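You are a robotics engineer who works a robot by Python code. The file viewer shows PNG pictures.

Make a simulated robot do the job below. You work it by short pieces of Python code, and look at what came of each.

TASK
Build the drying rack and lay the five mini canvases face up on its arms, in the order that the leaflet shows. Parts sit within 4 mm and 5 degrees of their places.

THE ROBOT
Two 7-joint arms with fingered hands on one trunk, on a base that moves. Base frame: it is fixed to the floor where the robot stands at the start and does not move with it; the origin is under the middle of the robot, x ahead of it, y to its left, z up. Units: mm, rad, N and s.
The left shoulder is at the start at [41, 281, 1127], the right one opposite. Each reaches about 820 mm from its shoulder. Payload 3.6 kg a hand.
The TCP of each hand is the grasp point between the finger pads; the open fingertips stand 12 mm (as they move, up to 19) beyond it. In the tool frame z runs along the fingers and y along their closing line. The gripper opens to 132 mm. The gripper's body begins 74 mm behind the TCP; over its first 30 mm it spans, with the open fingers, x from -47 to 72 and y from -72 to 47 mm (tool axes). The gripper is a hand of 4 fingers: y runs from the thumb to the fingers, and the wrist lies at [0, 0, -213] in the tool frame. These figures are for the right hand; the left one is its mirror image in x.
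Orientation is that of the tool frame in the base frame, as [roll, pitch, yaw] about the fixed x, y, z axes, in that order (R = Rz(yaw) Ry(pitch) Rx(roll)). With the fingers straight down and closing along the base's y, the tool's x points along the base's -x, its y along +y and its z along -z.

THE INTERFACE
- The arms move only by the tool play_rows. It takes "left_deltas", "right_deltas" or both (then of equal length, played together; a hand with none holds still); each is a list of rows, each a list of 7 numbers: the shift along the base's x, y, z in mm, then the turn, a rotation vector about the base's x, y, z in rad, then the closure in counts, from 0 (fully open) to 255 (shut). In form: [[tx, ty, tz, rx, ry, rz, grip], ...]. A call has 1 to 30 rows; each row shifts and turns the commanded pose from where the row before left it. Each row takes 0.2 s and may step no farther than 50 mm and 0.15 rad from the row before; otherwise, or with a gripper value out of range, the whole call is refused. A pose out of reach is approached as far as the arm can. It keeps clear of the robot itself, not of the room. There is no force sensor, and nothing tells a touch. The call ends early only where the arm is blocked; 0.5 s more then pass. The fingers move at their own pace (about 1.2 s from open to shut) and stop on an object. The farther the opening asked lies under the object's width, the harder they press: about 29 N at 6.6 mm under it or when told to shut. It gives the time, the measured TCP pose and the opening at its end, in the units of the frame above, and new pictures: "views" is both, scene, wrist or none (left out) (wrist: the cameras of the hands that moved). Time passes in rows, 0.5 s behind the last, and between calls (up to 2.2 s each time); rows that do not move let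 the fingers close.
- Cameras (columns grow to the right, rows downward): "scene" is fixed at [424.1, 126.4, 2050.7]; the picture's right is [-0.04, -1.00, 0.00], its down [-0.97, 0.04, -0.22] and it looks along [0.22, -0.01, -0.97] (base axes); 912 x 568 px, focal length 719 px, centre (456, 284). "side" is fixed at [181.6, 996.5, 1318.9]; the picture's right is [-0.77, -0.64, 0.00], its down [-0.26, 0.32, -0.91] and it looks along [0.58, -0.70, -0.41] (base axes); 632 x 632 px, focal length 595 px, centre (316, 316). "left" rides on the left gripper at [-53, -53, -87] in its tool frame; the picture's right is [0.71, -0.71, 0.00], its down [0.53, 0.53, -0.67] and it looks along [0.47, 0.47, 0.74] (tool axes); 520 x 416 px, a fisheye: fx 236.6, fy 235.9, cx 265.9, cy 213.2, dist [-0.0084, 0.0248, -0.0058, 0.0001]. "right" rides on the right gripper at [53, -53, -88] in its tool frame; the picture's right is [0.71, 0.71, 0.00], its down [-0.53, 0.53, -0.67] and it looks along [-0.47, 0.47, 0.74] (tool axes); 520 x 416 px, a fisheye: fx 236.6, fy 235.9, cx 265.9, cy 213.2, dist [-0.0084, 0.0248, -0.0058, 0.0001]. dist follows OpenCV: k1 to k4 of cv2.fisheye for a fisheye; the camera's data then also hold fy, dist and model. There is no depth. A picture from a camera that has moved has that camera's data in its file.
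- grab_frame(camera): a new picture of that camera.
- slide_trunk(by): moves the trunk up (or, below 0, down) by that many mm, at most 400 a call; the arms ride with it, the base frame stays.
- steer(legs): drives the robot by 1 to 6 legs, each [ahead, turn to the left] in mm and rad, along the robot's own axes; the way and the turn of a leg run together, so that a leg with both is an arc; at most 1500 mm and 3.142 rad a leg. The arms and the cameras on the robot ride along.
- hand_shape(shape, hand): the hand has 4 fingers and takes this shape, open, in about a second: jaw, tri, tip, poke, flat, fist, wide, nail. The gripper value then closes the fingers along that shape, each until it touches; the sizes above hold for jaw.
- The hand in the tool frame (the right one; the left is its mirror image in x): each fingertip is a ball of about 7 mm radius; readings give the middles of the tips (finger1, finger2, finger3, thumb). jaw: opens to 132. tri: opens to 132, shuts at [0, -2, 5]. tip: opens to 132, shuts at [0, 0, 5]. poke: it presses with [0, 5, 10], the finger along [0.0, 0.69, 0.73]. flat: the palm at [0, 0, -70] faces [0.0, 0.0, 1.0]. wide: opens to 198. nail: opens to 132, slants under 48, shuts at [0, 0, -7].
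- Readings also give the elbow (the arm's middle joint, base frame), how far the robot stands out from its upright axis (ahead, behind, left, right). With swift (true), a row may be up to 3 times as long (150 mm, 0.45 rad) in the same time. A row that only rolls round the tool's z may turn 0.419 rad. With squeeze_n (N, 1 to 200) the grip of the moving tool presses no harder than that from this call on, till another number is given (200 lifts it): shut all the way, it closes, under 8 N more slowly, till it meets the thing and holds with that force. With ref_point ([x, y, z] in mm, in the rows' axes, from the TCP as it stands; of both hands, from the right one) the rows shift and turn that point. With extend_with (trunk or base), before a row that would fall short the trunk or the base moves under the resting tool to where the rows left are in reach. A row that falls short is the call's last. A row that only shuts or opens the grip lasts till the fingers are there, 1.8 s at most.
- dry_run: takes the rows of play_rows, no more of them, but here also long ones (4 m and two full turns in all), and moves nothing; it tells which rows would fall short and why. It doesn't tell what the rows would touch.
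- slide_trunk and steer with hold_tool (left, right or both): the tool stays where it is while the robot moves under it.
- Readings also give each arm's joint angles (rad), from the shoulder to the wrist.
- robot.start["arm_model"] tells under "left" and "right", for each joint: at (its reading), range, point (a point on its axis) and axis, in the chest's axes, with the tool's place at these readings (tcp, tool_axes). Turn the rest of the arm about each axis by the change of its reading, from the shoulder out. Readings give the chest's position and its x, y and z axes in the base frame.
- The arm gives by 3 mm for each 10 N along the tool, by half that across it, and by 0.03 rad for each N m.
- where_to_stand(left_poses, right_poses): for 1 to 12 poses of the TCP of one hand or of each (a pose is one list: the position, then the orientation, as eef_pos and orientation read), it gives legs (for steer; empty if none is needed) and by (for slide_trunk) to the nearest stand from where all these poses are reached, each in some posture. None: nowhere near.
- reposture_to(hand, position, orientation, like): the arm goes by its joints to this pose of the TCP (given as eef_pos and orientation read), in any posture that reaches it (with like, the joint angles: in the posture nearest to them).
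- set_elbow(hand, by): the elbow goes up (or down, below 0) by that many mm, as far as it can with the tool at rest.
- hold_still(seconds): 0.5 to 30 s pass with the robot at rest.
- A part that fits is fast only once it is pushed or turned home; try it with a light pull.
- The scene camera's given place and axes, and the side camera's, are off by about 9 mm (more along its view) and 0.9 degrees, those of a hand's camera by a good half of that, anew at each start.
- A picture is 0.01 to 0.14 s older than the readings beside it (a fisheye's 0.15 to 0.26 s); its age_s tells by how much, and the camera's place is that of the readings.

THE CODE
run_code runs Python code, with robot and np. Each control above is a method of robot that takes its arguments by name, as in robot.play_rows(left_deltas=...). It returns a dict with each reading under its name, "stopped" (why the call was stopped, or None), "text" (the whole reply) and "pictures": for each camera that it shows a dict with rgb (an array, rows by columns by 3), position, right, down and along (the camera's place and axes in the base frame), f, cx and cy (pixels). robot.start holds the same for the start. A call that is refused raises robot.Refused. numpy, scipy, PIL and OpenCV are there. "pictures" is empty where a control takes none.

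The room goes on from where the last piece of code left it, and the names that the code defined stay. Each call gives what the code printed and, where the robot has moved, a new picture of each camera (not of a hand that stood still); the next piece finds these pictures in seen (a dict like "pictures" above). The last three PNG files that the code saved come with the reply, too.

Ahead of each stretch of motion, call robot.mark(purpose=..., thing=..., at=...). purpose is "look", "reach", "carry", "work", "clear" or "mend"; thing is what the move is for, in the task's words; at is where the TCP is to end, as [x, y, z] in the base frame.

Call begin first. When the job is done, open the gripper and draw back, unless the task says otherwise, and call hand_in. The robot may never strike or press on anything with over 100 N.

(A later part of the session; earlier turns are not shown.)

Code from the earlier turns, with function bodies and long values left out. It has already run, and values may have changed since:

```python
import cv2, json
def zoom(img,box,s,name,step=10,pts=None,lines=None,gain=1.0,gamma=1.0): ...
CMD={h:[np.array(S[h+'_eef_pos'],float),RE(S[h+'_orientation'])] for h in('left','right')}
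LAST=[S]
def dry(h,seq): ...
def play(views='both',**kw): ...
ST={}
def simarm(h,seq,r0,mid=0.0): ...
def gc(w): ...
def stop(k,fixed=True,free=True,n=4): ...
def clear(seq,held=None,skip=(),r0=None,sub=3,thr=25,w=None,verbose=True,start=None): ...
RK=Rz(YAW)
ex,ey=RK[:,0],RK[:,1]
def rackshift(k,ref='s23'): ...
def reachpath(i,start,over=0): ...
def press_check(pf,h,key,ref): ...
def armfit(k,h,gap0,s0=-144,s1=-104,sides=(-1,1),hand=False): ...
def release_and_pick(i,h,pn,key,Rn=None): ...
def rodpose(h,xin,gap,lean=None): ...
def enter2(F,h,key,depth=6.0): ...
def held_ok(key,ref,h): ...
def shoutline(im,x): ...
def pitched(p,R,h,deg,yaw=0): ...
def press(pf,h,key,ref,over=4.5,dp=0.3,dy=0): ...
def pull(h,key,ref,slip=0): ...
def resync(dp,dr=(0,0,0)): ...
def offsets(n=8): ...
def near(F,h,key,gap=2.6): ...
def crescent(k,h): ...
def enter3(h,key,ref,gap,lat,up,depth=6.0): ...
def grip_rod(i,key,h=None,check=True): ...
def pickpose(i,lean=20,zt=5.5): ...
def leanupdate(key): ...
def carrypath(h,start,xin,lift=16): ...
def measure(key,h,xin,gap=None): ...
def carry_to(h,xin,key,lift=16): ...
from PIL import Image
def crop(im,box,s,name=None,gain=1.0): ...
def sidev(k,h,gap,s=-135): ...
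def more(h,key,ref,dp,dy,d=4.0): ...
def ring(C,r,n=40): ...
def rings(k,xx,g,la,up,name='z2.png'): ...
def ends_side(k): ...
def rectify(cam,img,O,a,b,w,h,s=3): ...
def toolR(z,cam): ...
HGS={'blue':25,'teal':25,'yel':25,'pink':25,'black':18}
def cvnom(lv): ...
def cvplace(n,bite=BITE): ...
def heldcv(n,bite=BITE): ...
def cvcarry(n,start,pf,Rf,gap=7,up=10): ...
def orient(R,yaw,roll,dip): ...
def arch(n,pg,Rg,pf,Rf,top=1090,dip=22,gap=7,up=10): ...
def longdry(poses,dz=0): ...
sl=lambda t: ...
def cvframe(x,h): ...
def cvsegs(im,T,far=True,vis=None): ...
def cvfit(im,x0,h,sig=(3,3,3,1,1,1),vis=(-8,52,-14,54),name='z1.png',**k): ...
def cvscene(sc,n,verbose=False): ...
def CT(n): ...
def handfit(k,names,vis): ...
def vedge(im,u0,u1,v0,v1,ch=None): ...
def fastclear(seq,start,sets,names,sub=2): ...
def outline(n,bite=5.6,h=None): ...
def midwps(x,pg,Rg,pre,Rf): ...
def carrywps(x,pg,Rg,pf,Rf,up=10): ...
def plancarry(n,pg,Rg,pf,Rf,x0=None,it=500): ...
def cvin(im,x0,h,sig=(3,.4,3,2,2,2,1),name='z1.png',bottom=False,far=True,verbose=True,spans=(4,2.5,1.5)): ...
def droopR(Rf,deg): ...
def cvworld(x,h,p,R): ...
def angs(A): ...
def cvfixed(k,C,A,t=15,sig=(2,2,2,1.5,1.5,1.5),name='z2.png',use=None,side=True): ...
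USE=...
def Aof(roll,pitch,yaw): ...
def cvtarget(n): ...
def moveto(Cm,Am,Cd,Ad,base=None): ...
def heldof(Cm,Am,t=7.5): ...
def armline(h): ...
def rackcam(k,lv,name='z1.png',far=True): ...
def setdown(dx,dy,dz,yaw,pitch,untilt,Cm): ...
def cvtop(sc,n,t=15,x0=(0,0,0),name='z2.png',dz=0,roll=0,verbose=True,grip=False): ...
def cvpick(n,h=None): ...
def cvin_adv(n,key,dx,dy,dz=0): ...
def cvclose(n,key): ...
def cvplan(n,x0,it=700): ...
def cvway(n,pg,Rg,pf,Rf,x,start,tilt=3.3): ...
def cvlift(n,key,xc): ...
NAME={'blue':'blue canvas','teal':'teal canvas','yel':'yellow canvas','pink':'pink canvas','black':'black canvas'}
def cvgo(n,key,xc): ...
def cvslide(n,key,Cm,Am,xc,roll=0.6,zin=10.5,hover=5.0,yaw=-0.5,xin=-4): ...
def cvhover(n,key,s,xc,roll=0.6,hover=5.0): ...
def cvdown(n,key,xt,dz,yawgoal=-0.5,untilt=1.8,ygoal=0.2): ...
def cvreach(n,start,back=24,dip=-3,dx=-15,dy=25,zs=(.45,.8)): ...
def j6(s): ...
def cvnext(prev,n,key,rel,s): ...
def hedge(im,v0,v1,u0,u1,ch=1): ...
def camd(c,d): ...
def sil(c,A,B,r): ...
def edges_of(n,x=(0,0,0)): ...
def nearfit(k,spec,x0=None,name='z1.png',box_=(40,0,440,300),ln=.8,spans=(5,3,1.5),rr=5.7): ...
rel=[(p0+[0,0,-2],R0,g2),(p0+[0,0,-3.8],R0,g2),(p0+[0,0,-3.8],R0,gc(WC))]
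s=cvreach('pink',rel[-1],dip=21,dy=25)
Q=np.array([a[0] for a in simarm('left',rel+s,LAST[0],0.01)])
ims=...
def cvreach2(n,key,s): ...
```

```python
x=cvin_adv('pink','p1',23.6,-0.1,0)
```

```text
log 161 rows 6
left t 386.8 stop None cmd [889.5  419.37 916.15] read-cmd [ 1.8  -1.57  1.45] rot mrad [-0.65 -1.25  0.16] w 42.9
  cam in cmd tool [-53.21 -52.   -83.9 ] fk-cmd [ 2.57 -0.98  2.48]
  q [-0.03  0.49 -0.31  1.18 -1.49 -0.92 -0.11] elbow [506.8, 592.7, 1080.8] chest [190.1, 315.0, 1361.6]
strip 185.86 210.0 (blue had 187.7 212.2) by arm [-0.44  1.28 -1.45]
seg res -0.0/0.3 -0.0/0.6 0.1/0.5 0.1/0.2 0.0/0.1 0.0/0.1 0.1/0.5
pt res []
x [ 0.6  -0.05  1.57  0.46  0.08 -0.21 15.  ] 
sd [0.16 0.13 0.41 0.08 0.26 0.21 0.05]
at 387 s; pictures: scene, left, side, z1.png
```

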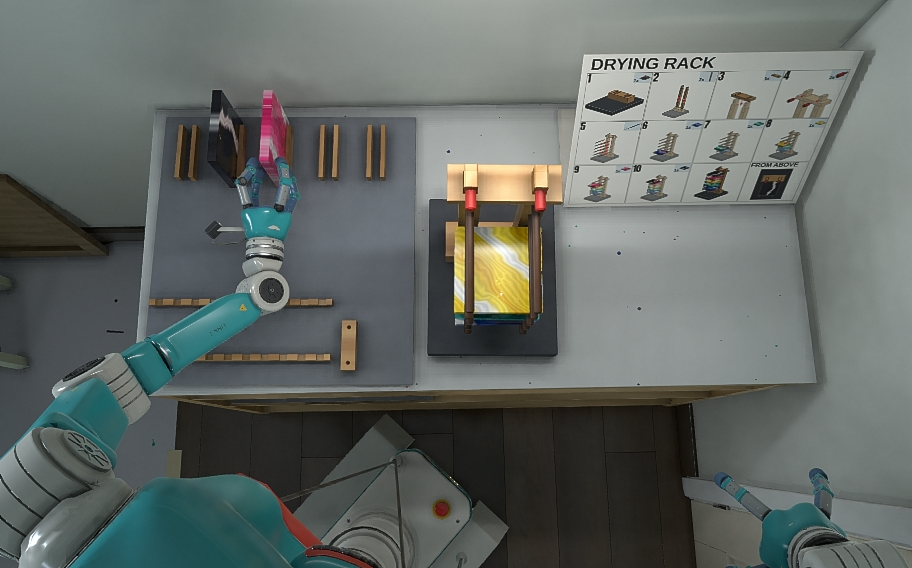

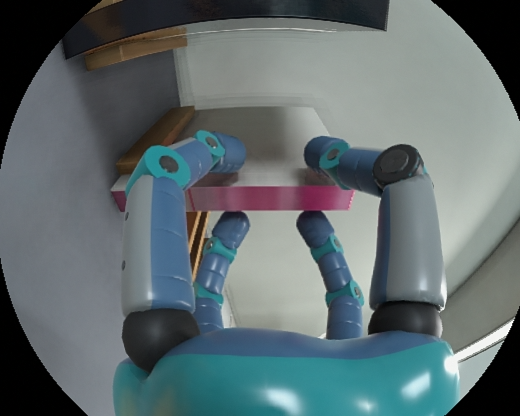

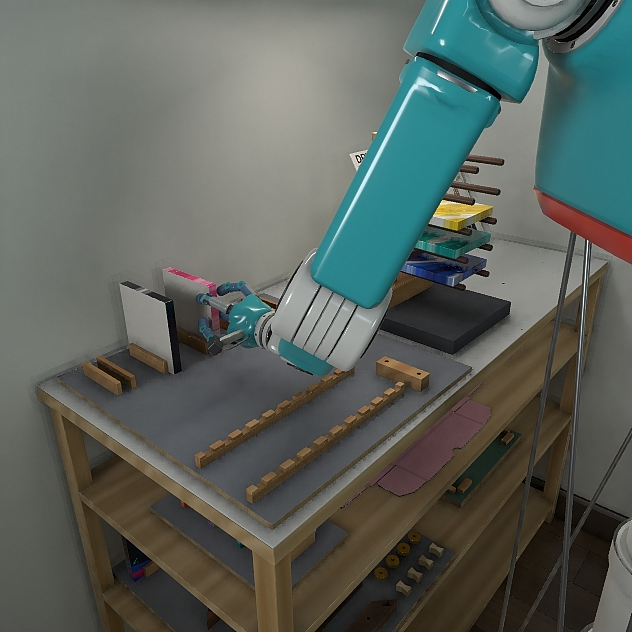

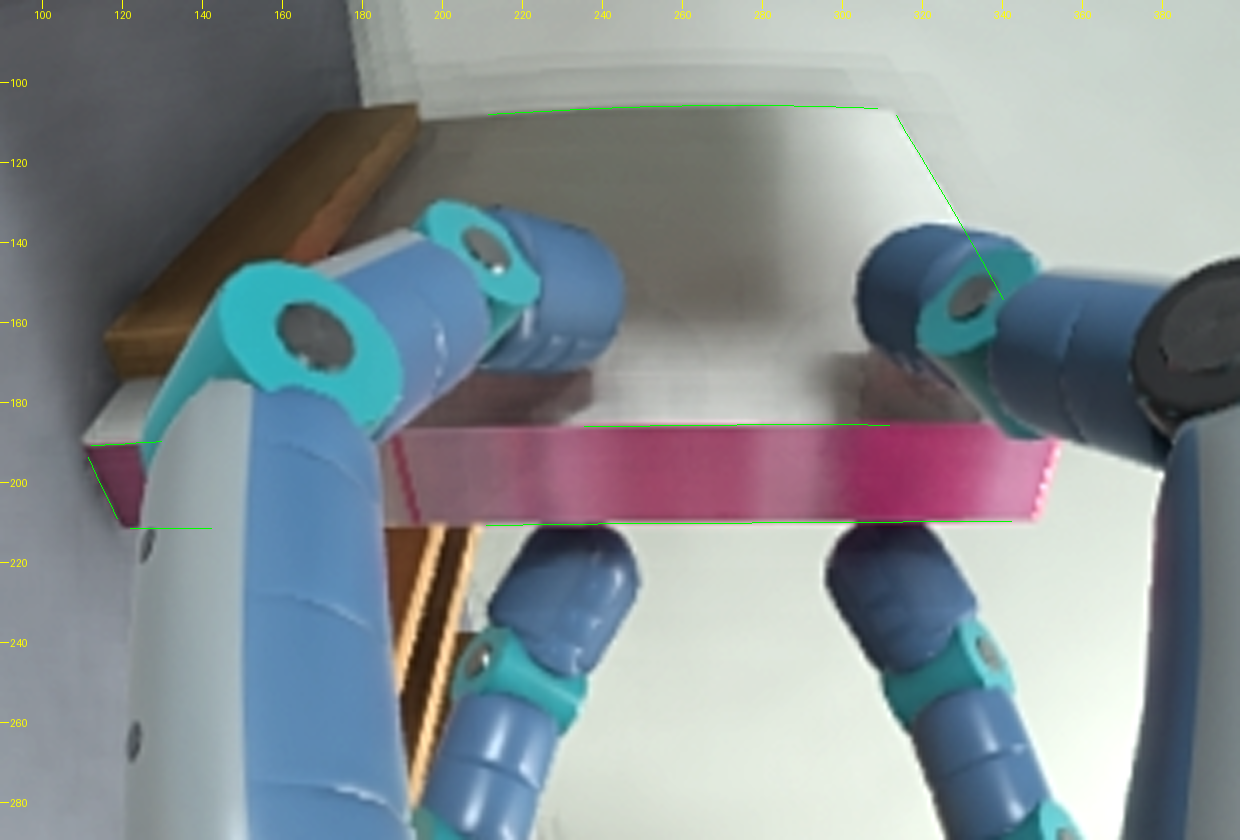

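```python
p0,R0=CMD['left'][0].copy(),CMD['left'][1].copy()
p1=p0+1.1*ex+0.2*ey
r=play(left=[(p1,R0,gc(38)),(p1,R0,255),(p1,R0,255)],squeeze_n=7);c,im=stop('p2',n=10);print(r['left_fingertips'])
xc=cvin(im,[-1,-.5,1.5,0,0,0,13],HGS['pink'])
```

```text
log 162 rows 3
left t 388.6 stop None cmd [890.61 419.53 916.15] read-cmd [ 3.09 -0.83 -0.15] rot mrad [2.43 0.76 1.04] w 21.2
  cam in cmd tool [-52.39 -53.16 -83.91] fk-cmd [ 2.79 -1.07  3.22]
  q [-0.03  0.49 -0.31  1.18 -1.49 -0.92 -0.11] elbow [512.4, 594.6, 1084.2] chest [190.1, 315.0, 1361.6]
[[-15.3, -0.1, 4.4], [0.0, 15.6, 4.1], [15.9, 0.1, 3.9], [0.6, -16.2, 4.1]]
seg res 0.2/0.4 -0.2/0.1 -0.1/0.3 0.1/0.1 -0.0/0.0 0.0/0.1 0.0/0.1
pt res []
x [-1.7  -0.52  1.58  0.29  0.02 -0.74 12.97] 
sd [0.14 0.12 0.4  0.08 0.26 0.22 0.1 ]
at 389 s; pictures: scene, left, side, z1.png
```

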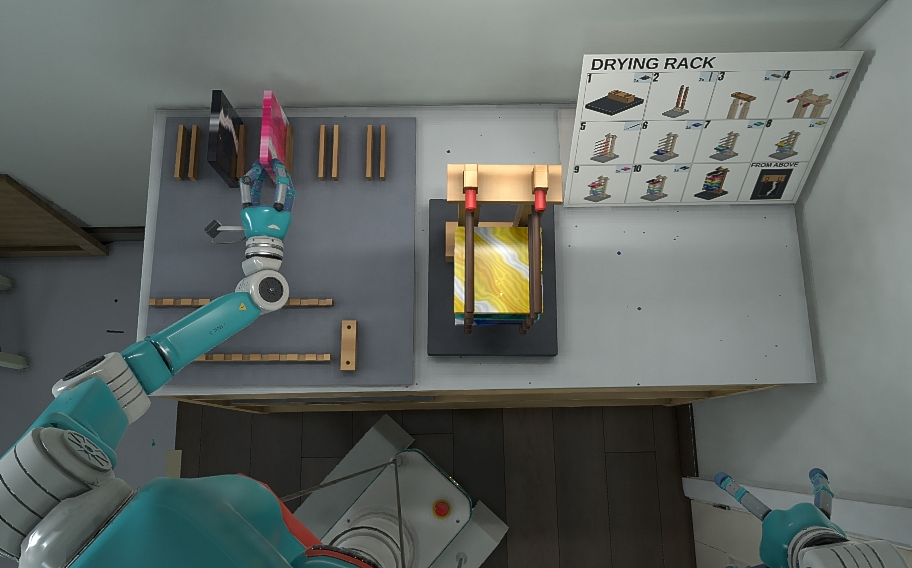

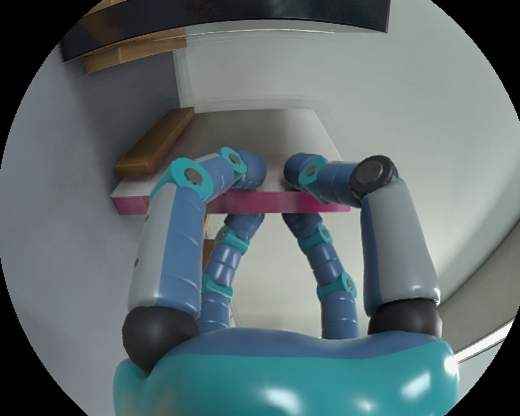

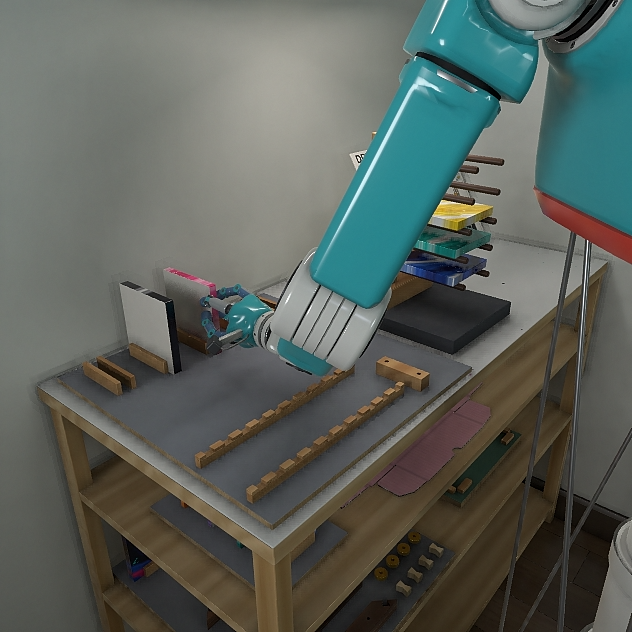

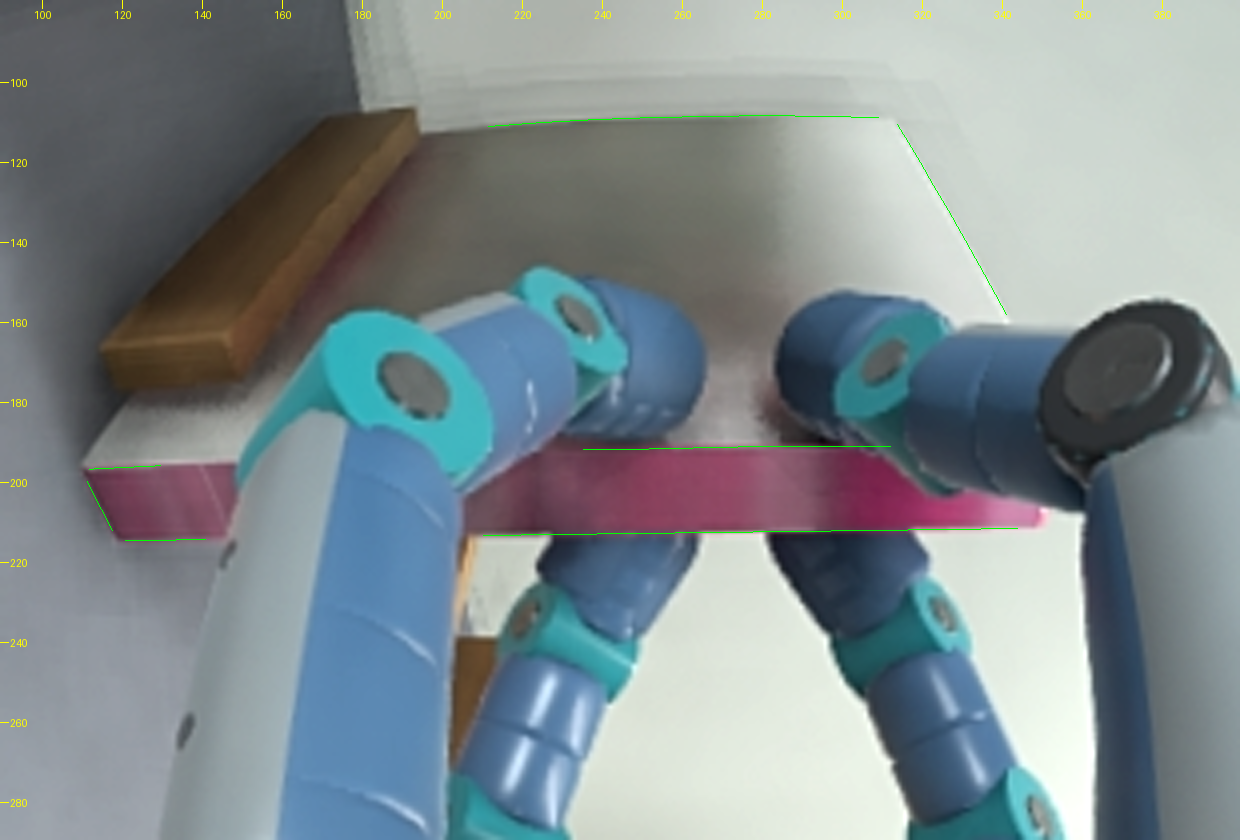

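```python
DIP=np.array([3.,10.,8.])
x0=np.array([-50,10,55,8,9,3, -60,30,70,38,40,10, -30,30,45,66,66,8.])
PL=cvplan('pink',x0)
s=cvway('pink',*PL,start=(PL[0],PL[1],255));j6(s)
Q=np.array([a[0] for a in simarm('left',s,LAST[0],0.01)]);print(Q[::2].round(2));print(np.array([a[0] for a in s]).round()[::2])
```

```text
cost 17.3 -> 16.5
[[-19.  16.  50.   8.   9.   3.]
 [-42.  52.  74.  40.  40.  11.]
 [-23.  45.  45.  69.  70.   9.]]
rows 22 {('hand', 'railF'): (17.2, 0), ('arm', 'table'): (29.9, 0), ('arm', 'railF'): (11.3, 0), ('arm', 'railN'): (49.0, 0), ('held', 'cvyel'): (28.6, 16), ('held', 'postL'): (24.9, 19), ('held', 'armL1'): (26.9, 21)} 
 margins [0.75 0.9  2.26 0.54 1.39 1.09 2.58] ikerr 0.0 qend [-0.2   0.85 -0.17  1.82 -0.47  0.62  0.42] elbow [ 538.  693. 1154.]
J6 max 0.61 largest step 0.15
every row is in reach
  J6 max 0.61 largest step 0.15 end [-0.2   0.86 -0.18  1.82 -0.45  0.61  0.41]
  J6 max 0.62 largest step 0.15 end [-0.2   0.85 -0.17  1.82 -0.47  0.62  0.42]
  J6 max 0.63 largest step 0.15 end [-0.21  0.84 -0.16  1.82 -0.5   0.62  0.44]
[[-0.04  0.5  -0.31  1.21 -1.48 -0.92 -0.13]
 [-0.09  0.52 -0.27  1.35 -1.4  -0.9  -0.26]
 [-0.21  0.61 -0.25  1.61 -1.25 -0.76 -0.24]
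 [-0.3   0.7  -0.24  1.79 -1.08 -0.6  -0.18]
 [-0.36  0.8  -0.21  1.9  -0.96 -0.43 -0.06]
 [-0.39  0.86 -0.17  1.96 -0.87 -0.23  0.08]
 [-0.4   0.89 -0.13  1.98 -0.77 -0.01  0.19]
 [-0.37  0.9  -0.11  1.96 -0.67  0.21  0.28]
 [-0.3   0.89 -0.12  1.9  -0.57  0.41  0.35]
 [-0.22  0.86 -0.16  1.84 -0.49  0.58  0.41]
 [-0.2   0.85 -0.17  1.82 -0.47  0.62  0.42]]
[[ 891.  420.  922.]
 [ 891.  419.  950.]
 [ 867.  405.  978.]
 [ 842.  385.  998.]
 [ 817.  366. 1018.]
 [ 793.  345. 1037.]
 [ 769.  324. 1055.]
 [ 746.  302. 1072.]
 [ 724.  279. 1087.]
 [ 705.  258. 1099.]
 [ 700.  253. 1102.]]
at 389 s; pictures: scene, side
```

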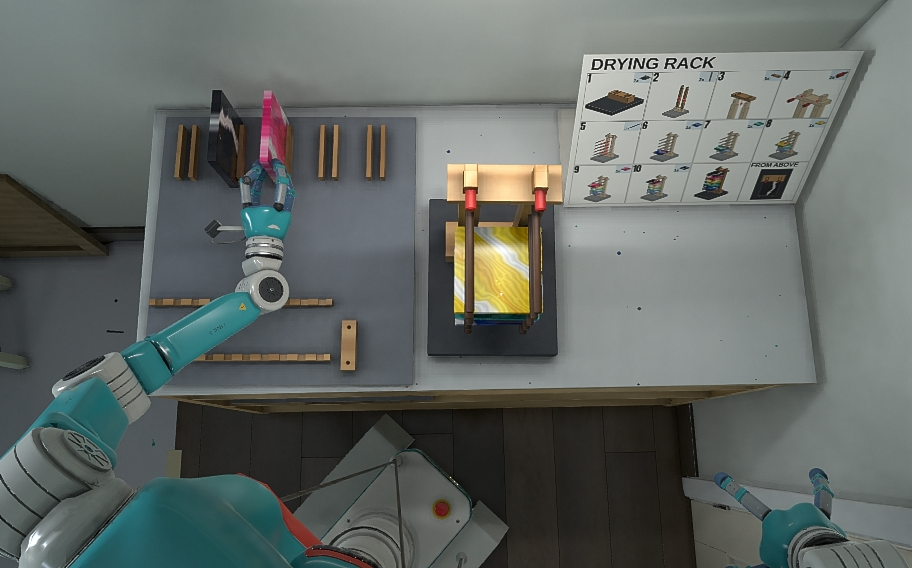

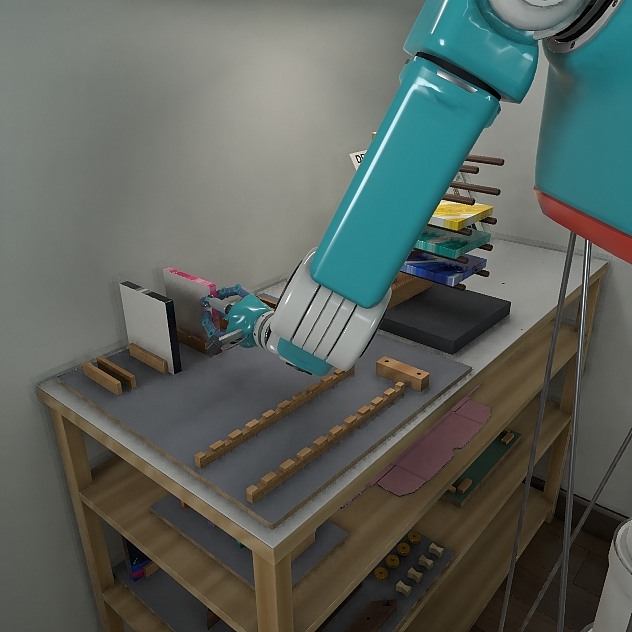

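```python
xc=cvlift('pink','p3',xc)
```

```text
log 163 rows 5
left t 389.7 stop None cmd [890.61 419.53 932.15] read-cmd [ 3.39 -0.93  0.25] rot mrad [ 2.48  2.18 -0.37] w 21.2
  cam in cmd tool [-51.91 -53.1  -83.3 ] fk-cmd [ 3.38 -1.5   3.59]
  q [-0.05  0.5  -0.28  1.26 -1.45 -0.9  -0.19] elbow [506.9, 600.4, 1082.8] chest [190.2, 315.0, 1361.6]
seg res 0.1/0.7 -0.1/0.1 -0.1/0.3 0.1/0.2 0.0/0.2 0.1/0.6 0.0/0.2
pt res []
x [-1.83 -0.66  2.07  0.18  1.96 -0.64 12.82] 
sd [0.16 0.13 0.42 0.09 0.27 0.23 0.1 ]
[[-15.3, -0.1, 4.4], [0.0, 15.6, 4.1], [15.9, 0.1, 3.9], [0.6, -16.2, 4.1]]
at 390 s; pictures: scene, left, side, z1.png
```

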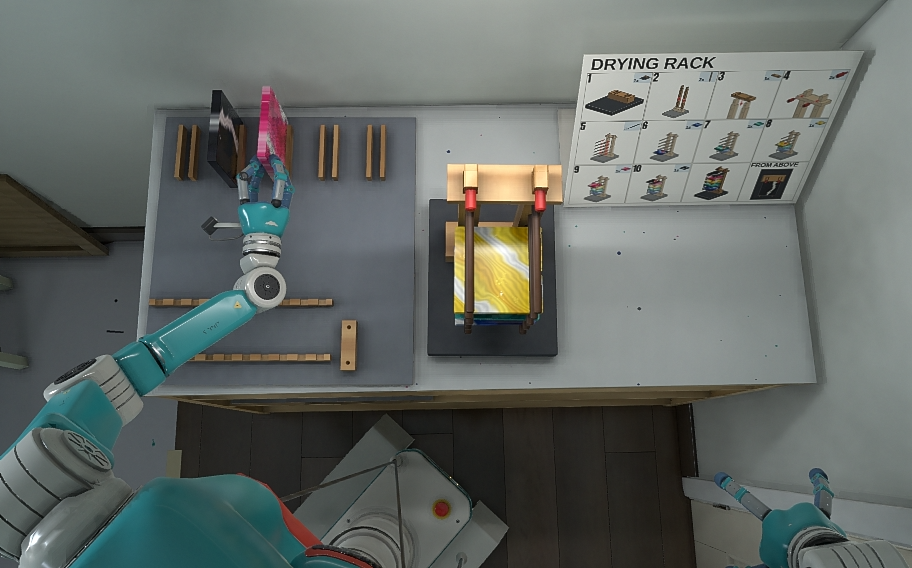

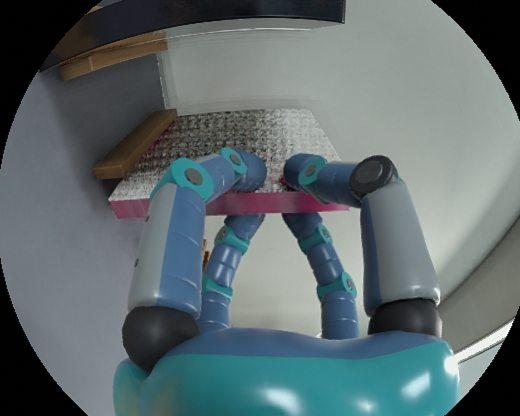

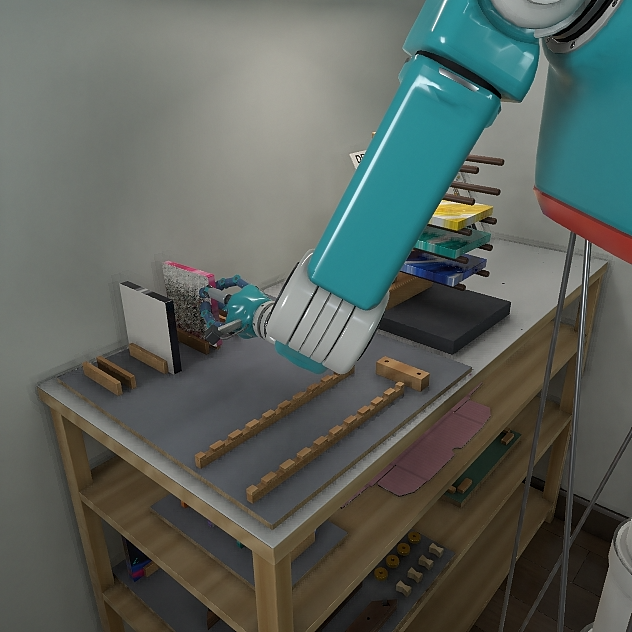

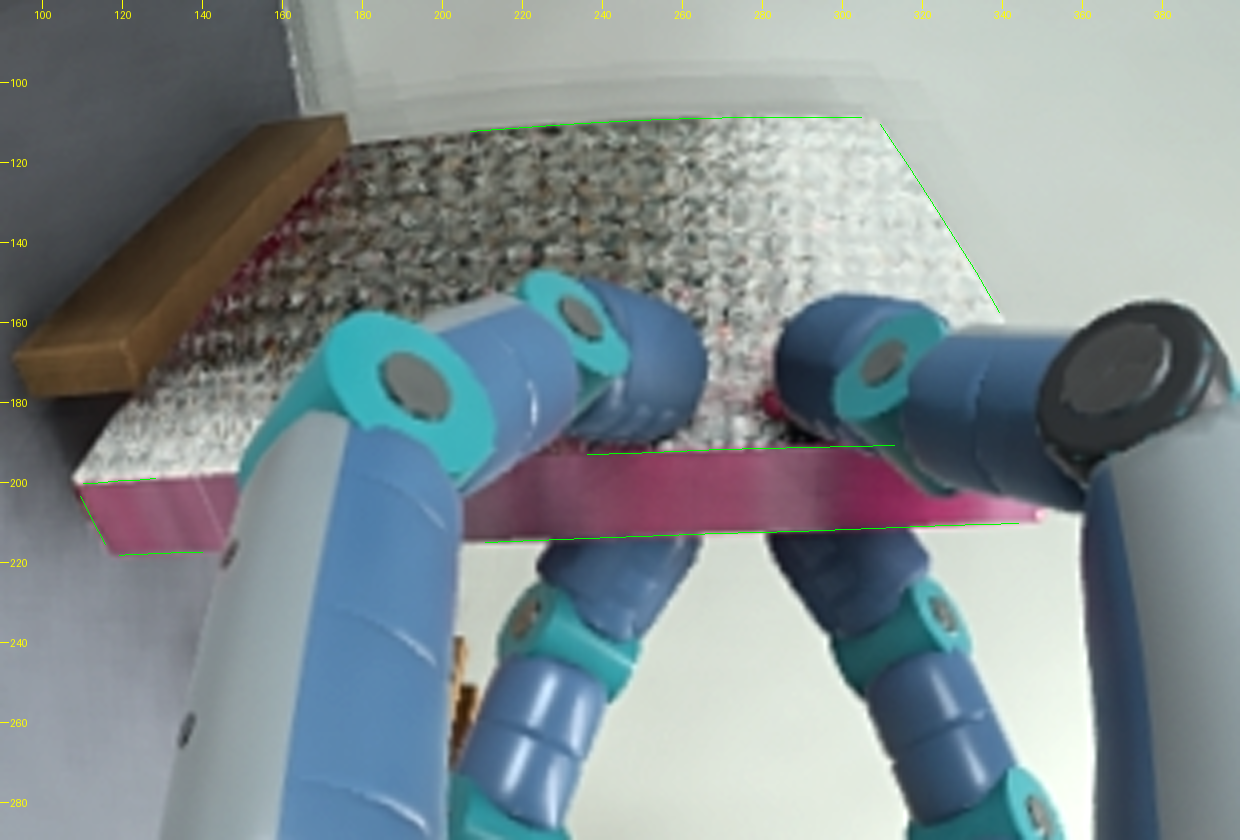

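```python
xc,M1,M2=cvgo('pink','p4',xc)
```

```text
rows 21 {('arm', 'table'): (45.9, 0), ('arm', 'railF'): (27.3, 0), ('held', 'cvyel'): (28.6, 15), ('held', 'postL'): (24.9, 18), ('held', 'armL1'): (26.9, 20)} 
 margins [0.75 0.91 2.28 0.53 1.43 1.1  2.58] ikerr 0.0 qend [-0.2   0.85 -0.18  1.82 -0.46  0.62  0.41] elbow [ 538.  694. 1154.]
J6 max 0.61 largest step 0.15
every row is in reach
log 164 rows 21
left t 394.0 stop None cmd [ 700.35  253.29 1102.11] read-cmd [ 1.95 -1.59  0.69] rot mrad [ 1.5  -2.78 -0.44] w 21.5
  cam in cmd tool [-50.9  -56.34 -86.75] fk-cmd [ 2.87 -1.17  1.75]
  q [-0.19  0.89 -0.2   1.82 -0.4   0.6   0.37] elbow [547.4, 697.3, 1159.0] chest [190.1, 315.1, 1361.6]
[[-15.3, 0.4, 4.1], [0.0, 15.6, 4.1], [15.9, 0.1, 3.9], [0.2, -15.3, 4.0]]
seg res -0.2/0.5 -0.1/0.1 0.1/0.5 -0.0/0.1 -0.5/0.2 0.3/0.7 0.3/0.9 -0.4/0.7 0.7/0.0
pt res []
x [-0.86 -1.73 -0.84  5.28  0.17 -1.34 13.32] 
sd [0.23 0.19 0.42 0.1  0.22 0.22 0.12]
by hand camera [ -7.51 139.78  14.24] [2.07 0.21 0.85]
seg res -0.3/0.2 0.2/0.2 -0.1/0.2 0.0/0.1 0.2/0.7 -0.0/0.2 -0.0/0.5
pt res []
x [ 2.21  0.95 -0.79 -1.56 -0.72 -0.85] 
sd [0.12 0.12 0.19 0.16 0.24 0.14]
fixed [ -5.3  140.74  13.45] [ 0.5  -0.52  0.01]
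at 394 s; pictures: scene, left, side, z1.png, z2.png
```

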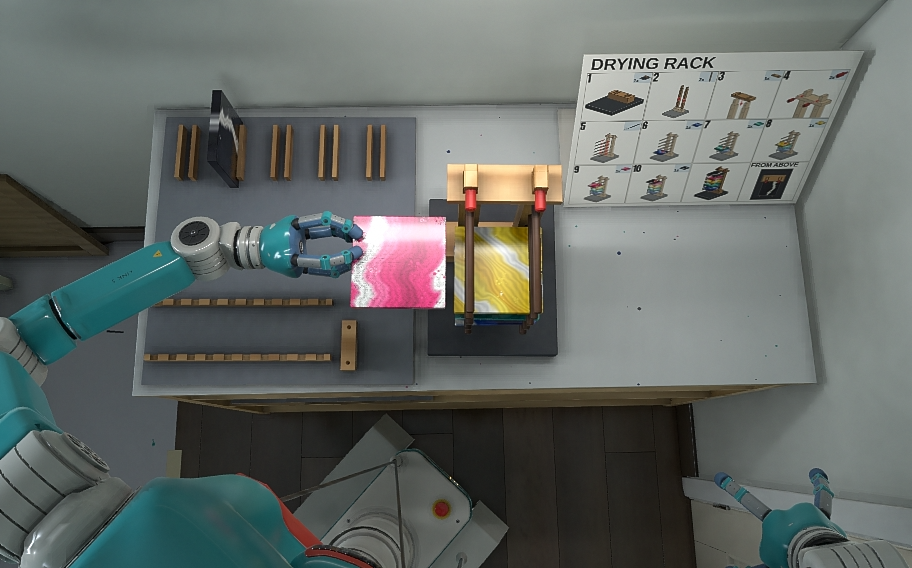

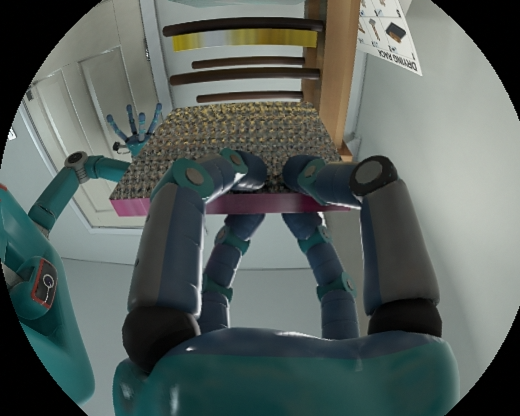

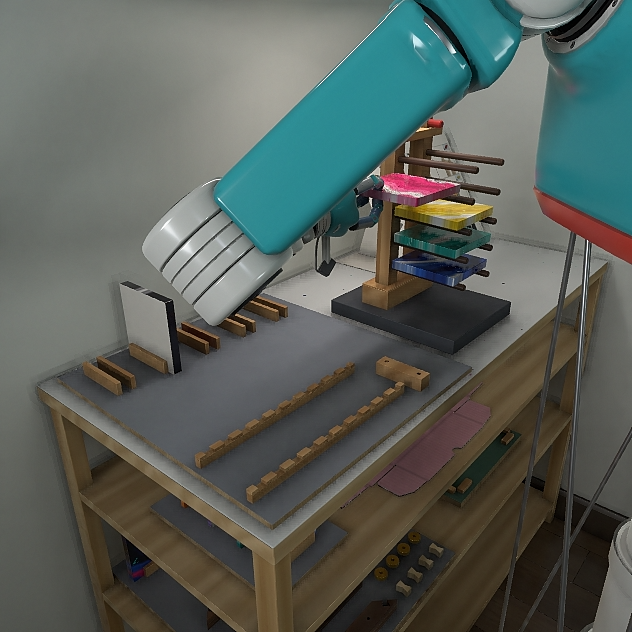

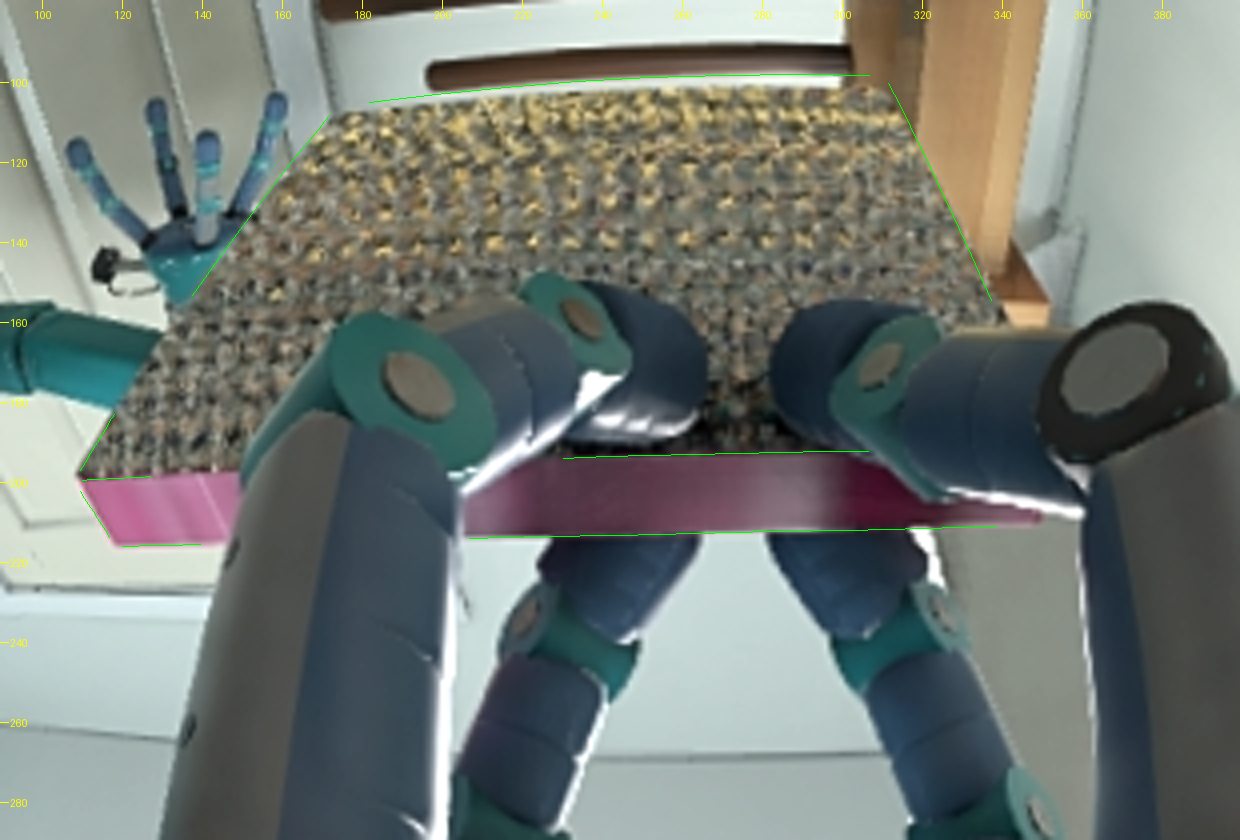

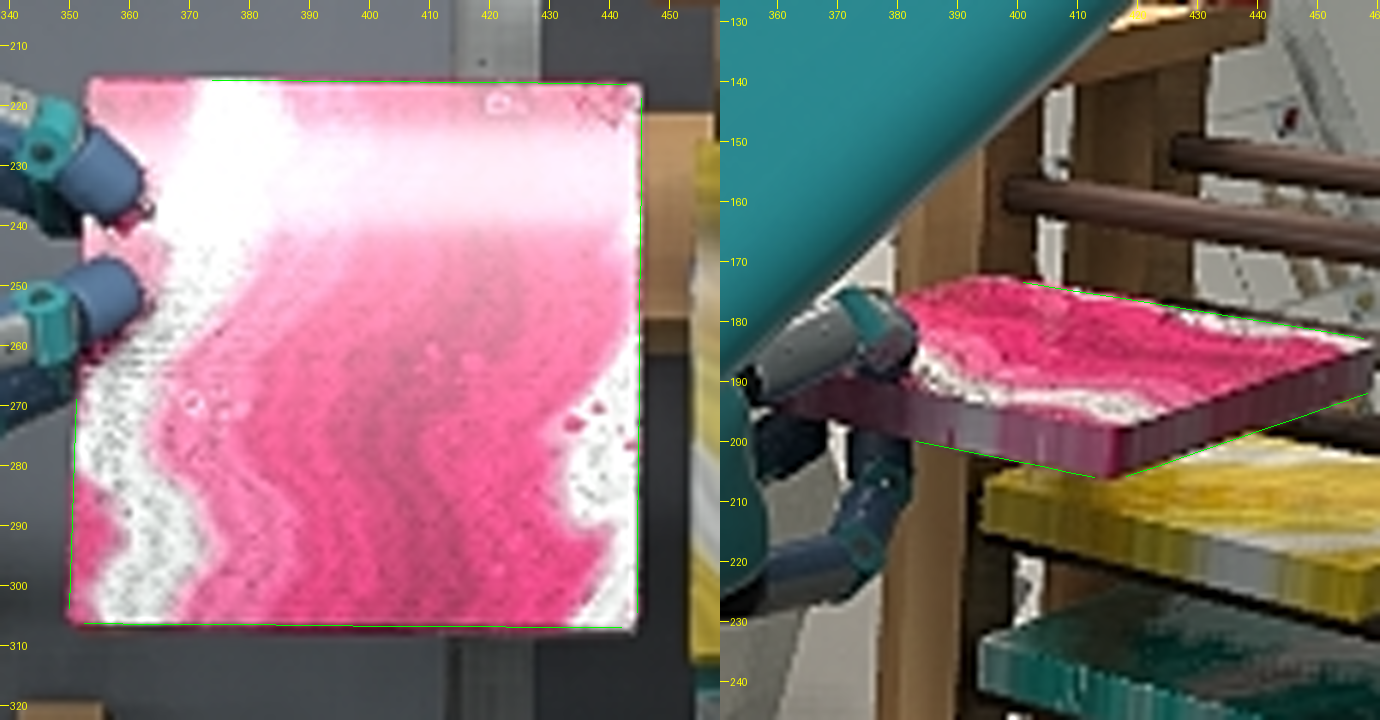

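```python
st=ST['p4'];n='pink'
xc=cvin(cv2.medianBlur(st['img'],5),[-1.4,-1,1.5,3.9,1.6,0,13],HGS[n],bottom=True,spans=(2,1.5,1.2))
C,A_=cvworld(xc,HGS[n],st['p'],st['R']);Ct=cvtarget(n);print('by hand camera',(C-Ct)@RK,angs(A_))
C2,A2=cvfixed('p4',C,A_,t=13,use=USE,name=None);print('fixed',(C2-Ct)@RK,angs(A2))
```

```text
seg res -0.1/0.4 -0.3/0.4 0.0/0.4 -0.0/0.1 -0.8/0.0 0.0/0.4 0.1/0.4 0.0/0.5 0.5/0.2
pt res []
x [-1.82 -1.01  2.04  3.57  1.51  0.13 12.81] 
sd [0.22 0.19 0.36 0.09 0.18 0.18 0.12]
by hand camera [ -6.15 141.26  14.72] [ 0.39 -1.28 -0.53]
seg res -0.3/0.2 0.1/0.2 -0.1/0.2 0.0/0.1 0.2/0.6 0.0/0.2 -0.0/0.5
pt res []
x [ 0.85 -0.52 -1.26  0.07  0.81  0.54] 
sd [0.12 0.12 0.19 0.16 0.23 0.14]
fixed [ -5.3  140.74  13.46] [ 0.46 -0.47  0.01]
at 394 s; pictures: z1.png
```

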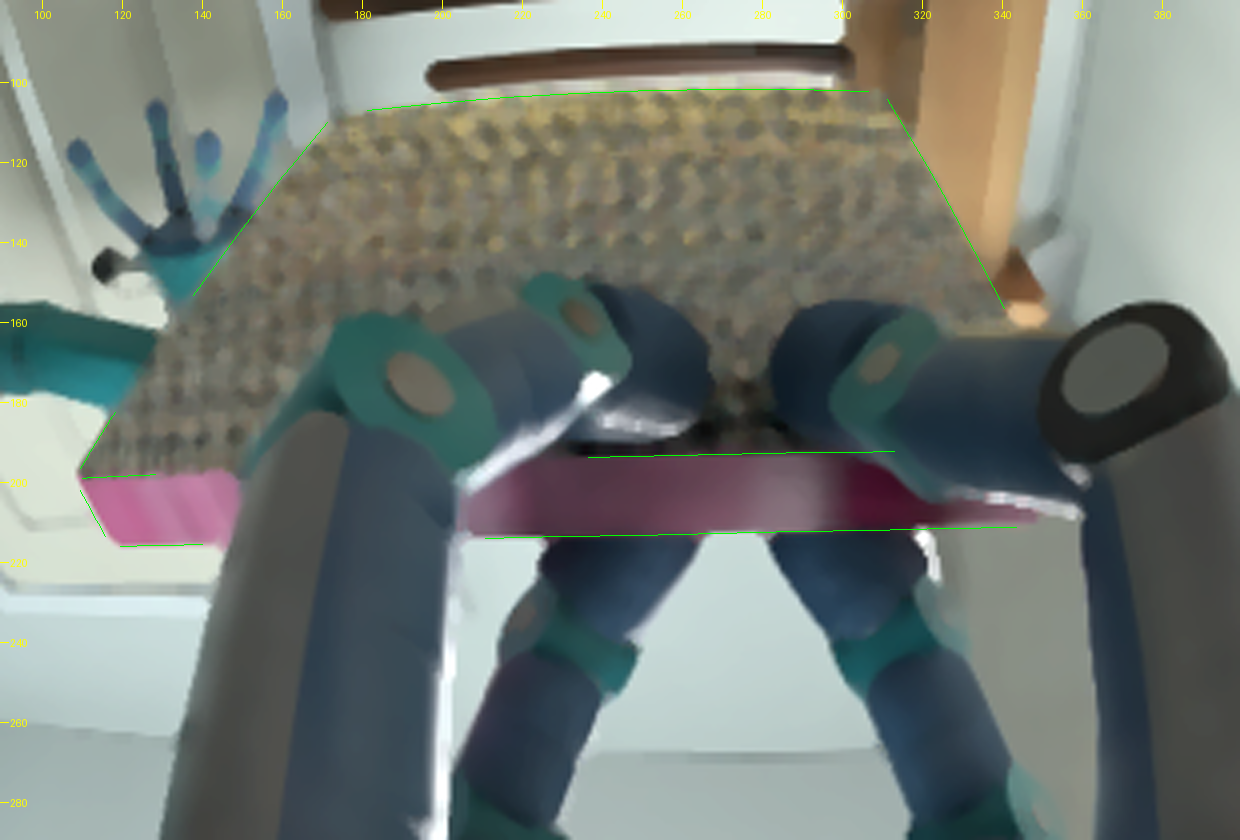

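```python
n='pink';Cm=cvtarget(n)+RK@[-5.8,141.0,14.1];Am=Aof(0.43,-0.9,-0.3)
s=cvslide(n,'p5',Cm,Am,xc,yaw=0.0);j6(s)
xc,M1,xt=cvhover(n,'p5',s,xc)
```

```text
rows 9 {('held', 'postL'): (11.6, 6), ('held', 'armL1'): (13.2, 1), ('held', 'armL2'): (3.4, 6), ('held', 'postR'): (11.6, 6), ('held', 'armR2'): (2.5, 8), ('held', 'armR1'): (15.6, 4), ('hand', 'armL2'): (2.8, 8), ('hand', 'armL1'): (12.5, 6), ('hand', 'cvyel'): (17.2, 8)} 
 margins [0.98 1.12 2.1  0.7  2.37 1.43 2.59] ikerr 0.0 qend [ 0.17  0.72 -0.47  1.66 -0.49  0.39  0.4 ] elbow [ 590.  589. 1128.]
  J6 max 0.58 largest step 0.08 end [ 0.17  0.71 -0.47  1.66 -0.5   0.39  0.41]
  J6 max 0.58 largest step 0.08 end [ 0.17  0.72 -0.47  1.66 -0.49  0.39  0.4 ]
  J6 max 0.58 largest step 0.08 end [ 0.18  0.72 -0.48  1.66 -0.47  0.38  0.39]
log 165 rows 9
left t 396.1 stop None cmd [ 700.55  114.79 1093.18] read-cmd [ 3.55 -2.19  0.32] rot mrad [-0.34  3.54  1.73] w 21.5
  cam in cmd tool [-51.06 -54.72 -85.09] fk-cmd [ 2.96 -1.22  2.11]
  q [ 0.18  0.72 -0.47  1.66 -0.49  0.38  0.41] elbow [592.1, 591.1, 1128.5] chest [190.2, 315.0, 1361.6]
in hand [-1.26 -1.61  0.69  4.42  1.05 -0.38 12.93]
by hand camera and arm [-0.51  1.81  5.68] [ 1.28 -0.35  0.36]
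seg res 0.4/0.7 0.0/0.0 -0.0/0.2 -0.2/0.2 -0.2/0.4
pt res []
x [ 0.9   1.79 -0.23] 
sd [0.14 0.19 0.19]
at 396 s; pictures: scene, left, side, z1.png, z2.png
```

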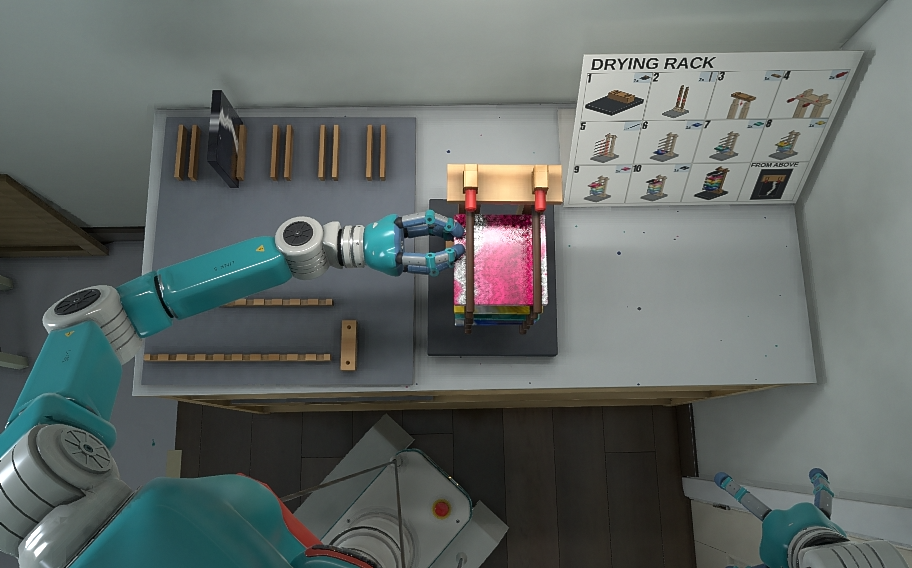

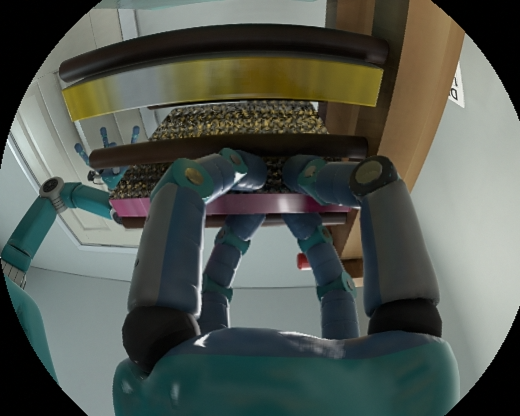

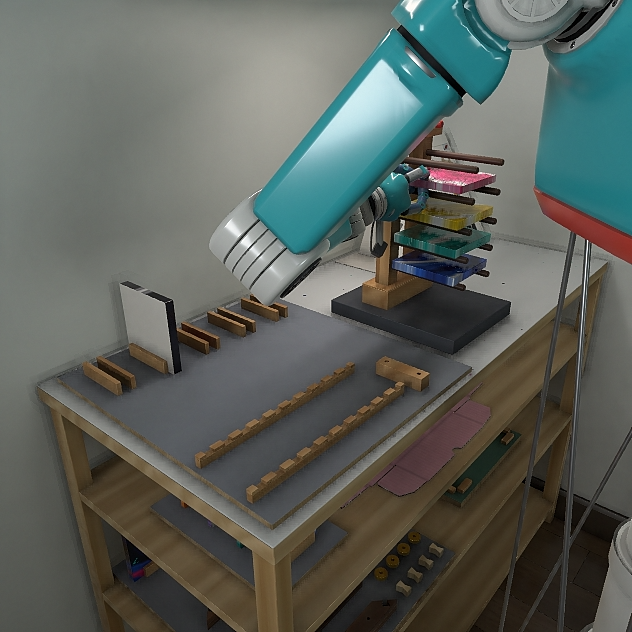

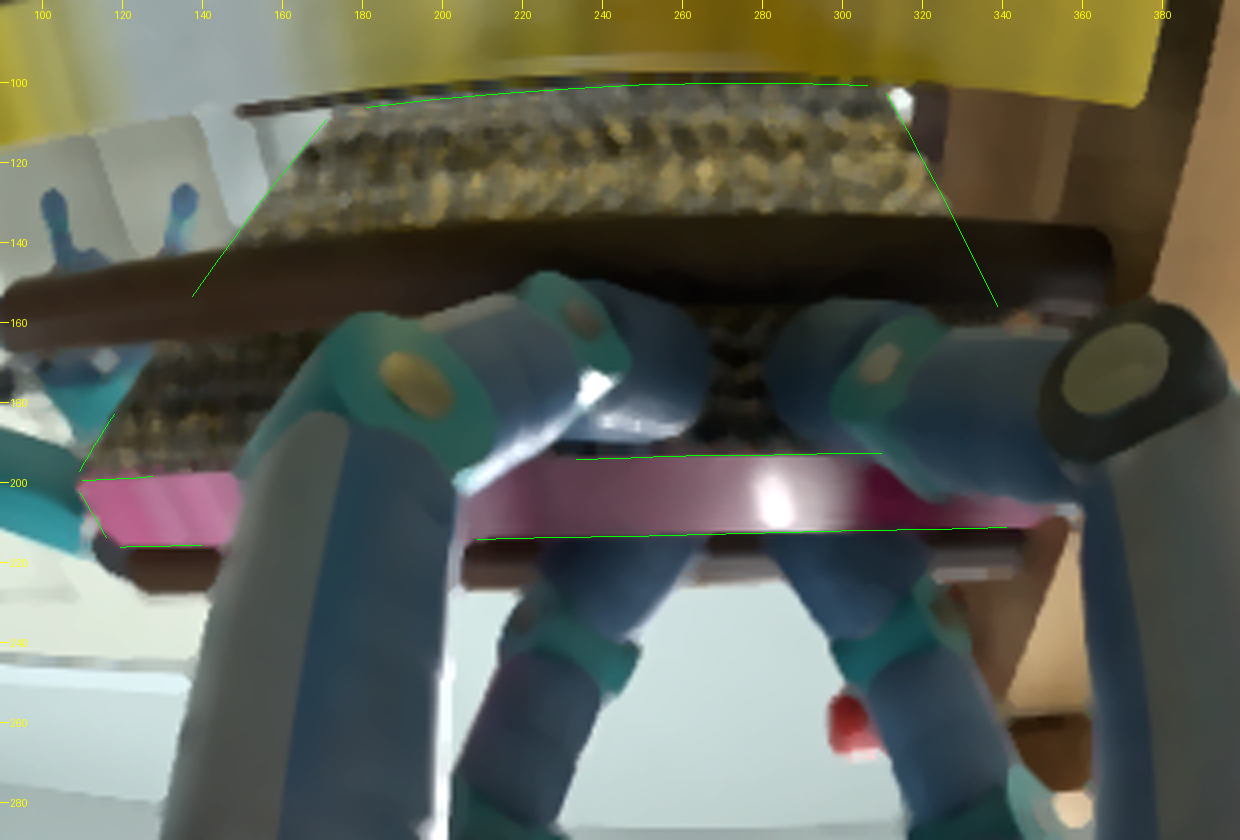

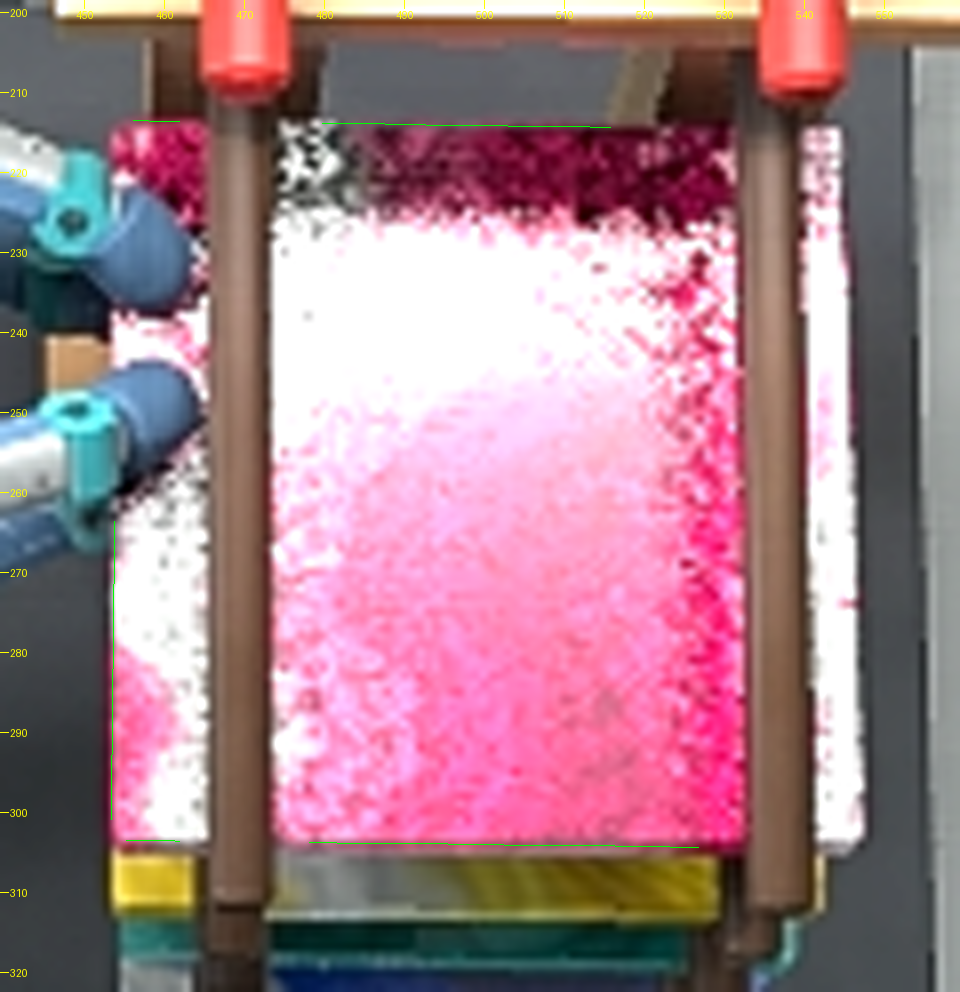

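```python
xt2=cvdown('pink','p6',np.array(xt)-[0.2,0,0],-5.4,yawgoal=-0.5,ygoal=0.6);rackshift('p6','s44')
```

```text
rows 5 {('hand', 'armL2'): (0.4, 2), ('hand', 'armL1'): (12.4, 0), ('hand', 'cvyel'): (12.6, 4)} 
 margins [1.33 1.11 2.06 0.85 2.36 1.61 2.58] ikerr 0.0 qend [ 0.19  0.74 -0.5   1.66 -0.5   0.36  0.42] elbow [ 596.  590. 1133.]
log 166 rows 5
left t 397.1 stop None cmd [ 700.1   113.52 1087.78] read-cmd [ 2.9  -1.02  0.22] rot mrad [ 3.22  3.35 -0.69] w 21.3
  cam in cmd tool [-51.05 -54.35 -86.93] fk-cmd [ 2.36 -0.46  1.58]
  q [ 0.2   0.74 -0.5   1.66 -0.5   0.36  0.43] elbow [598.9, 589.1, 1135.5] chest [190.2, 314.9, 1361.6]
arm edge 127.0 strip 193.14 215.06 (blue at rest in the grip: 141.5, 193, 214)
seg res 0.2/0.1 0.0/0.1 -0.0/0.2 -0.2/0.3 -0.1/0.2
pt res []
x [-0.27  1.79 -0.09] 
sd [0.12 0.18 0.18]
shift px: left top [0.16 3.07] right top [0.01 3.18] slab [-0.46 -0.76] None
at 397 s; pictures: scene, left, side, z1.png, z2.png
```

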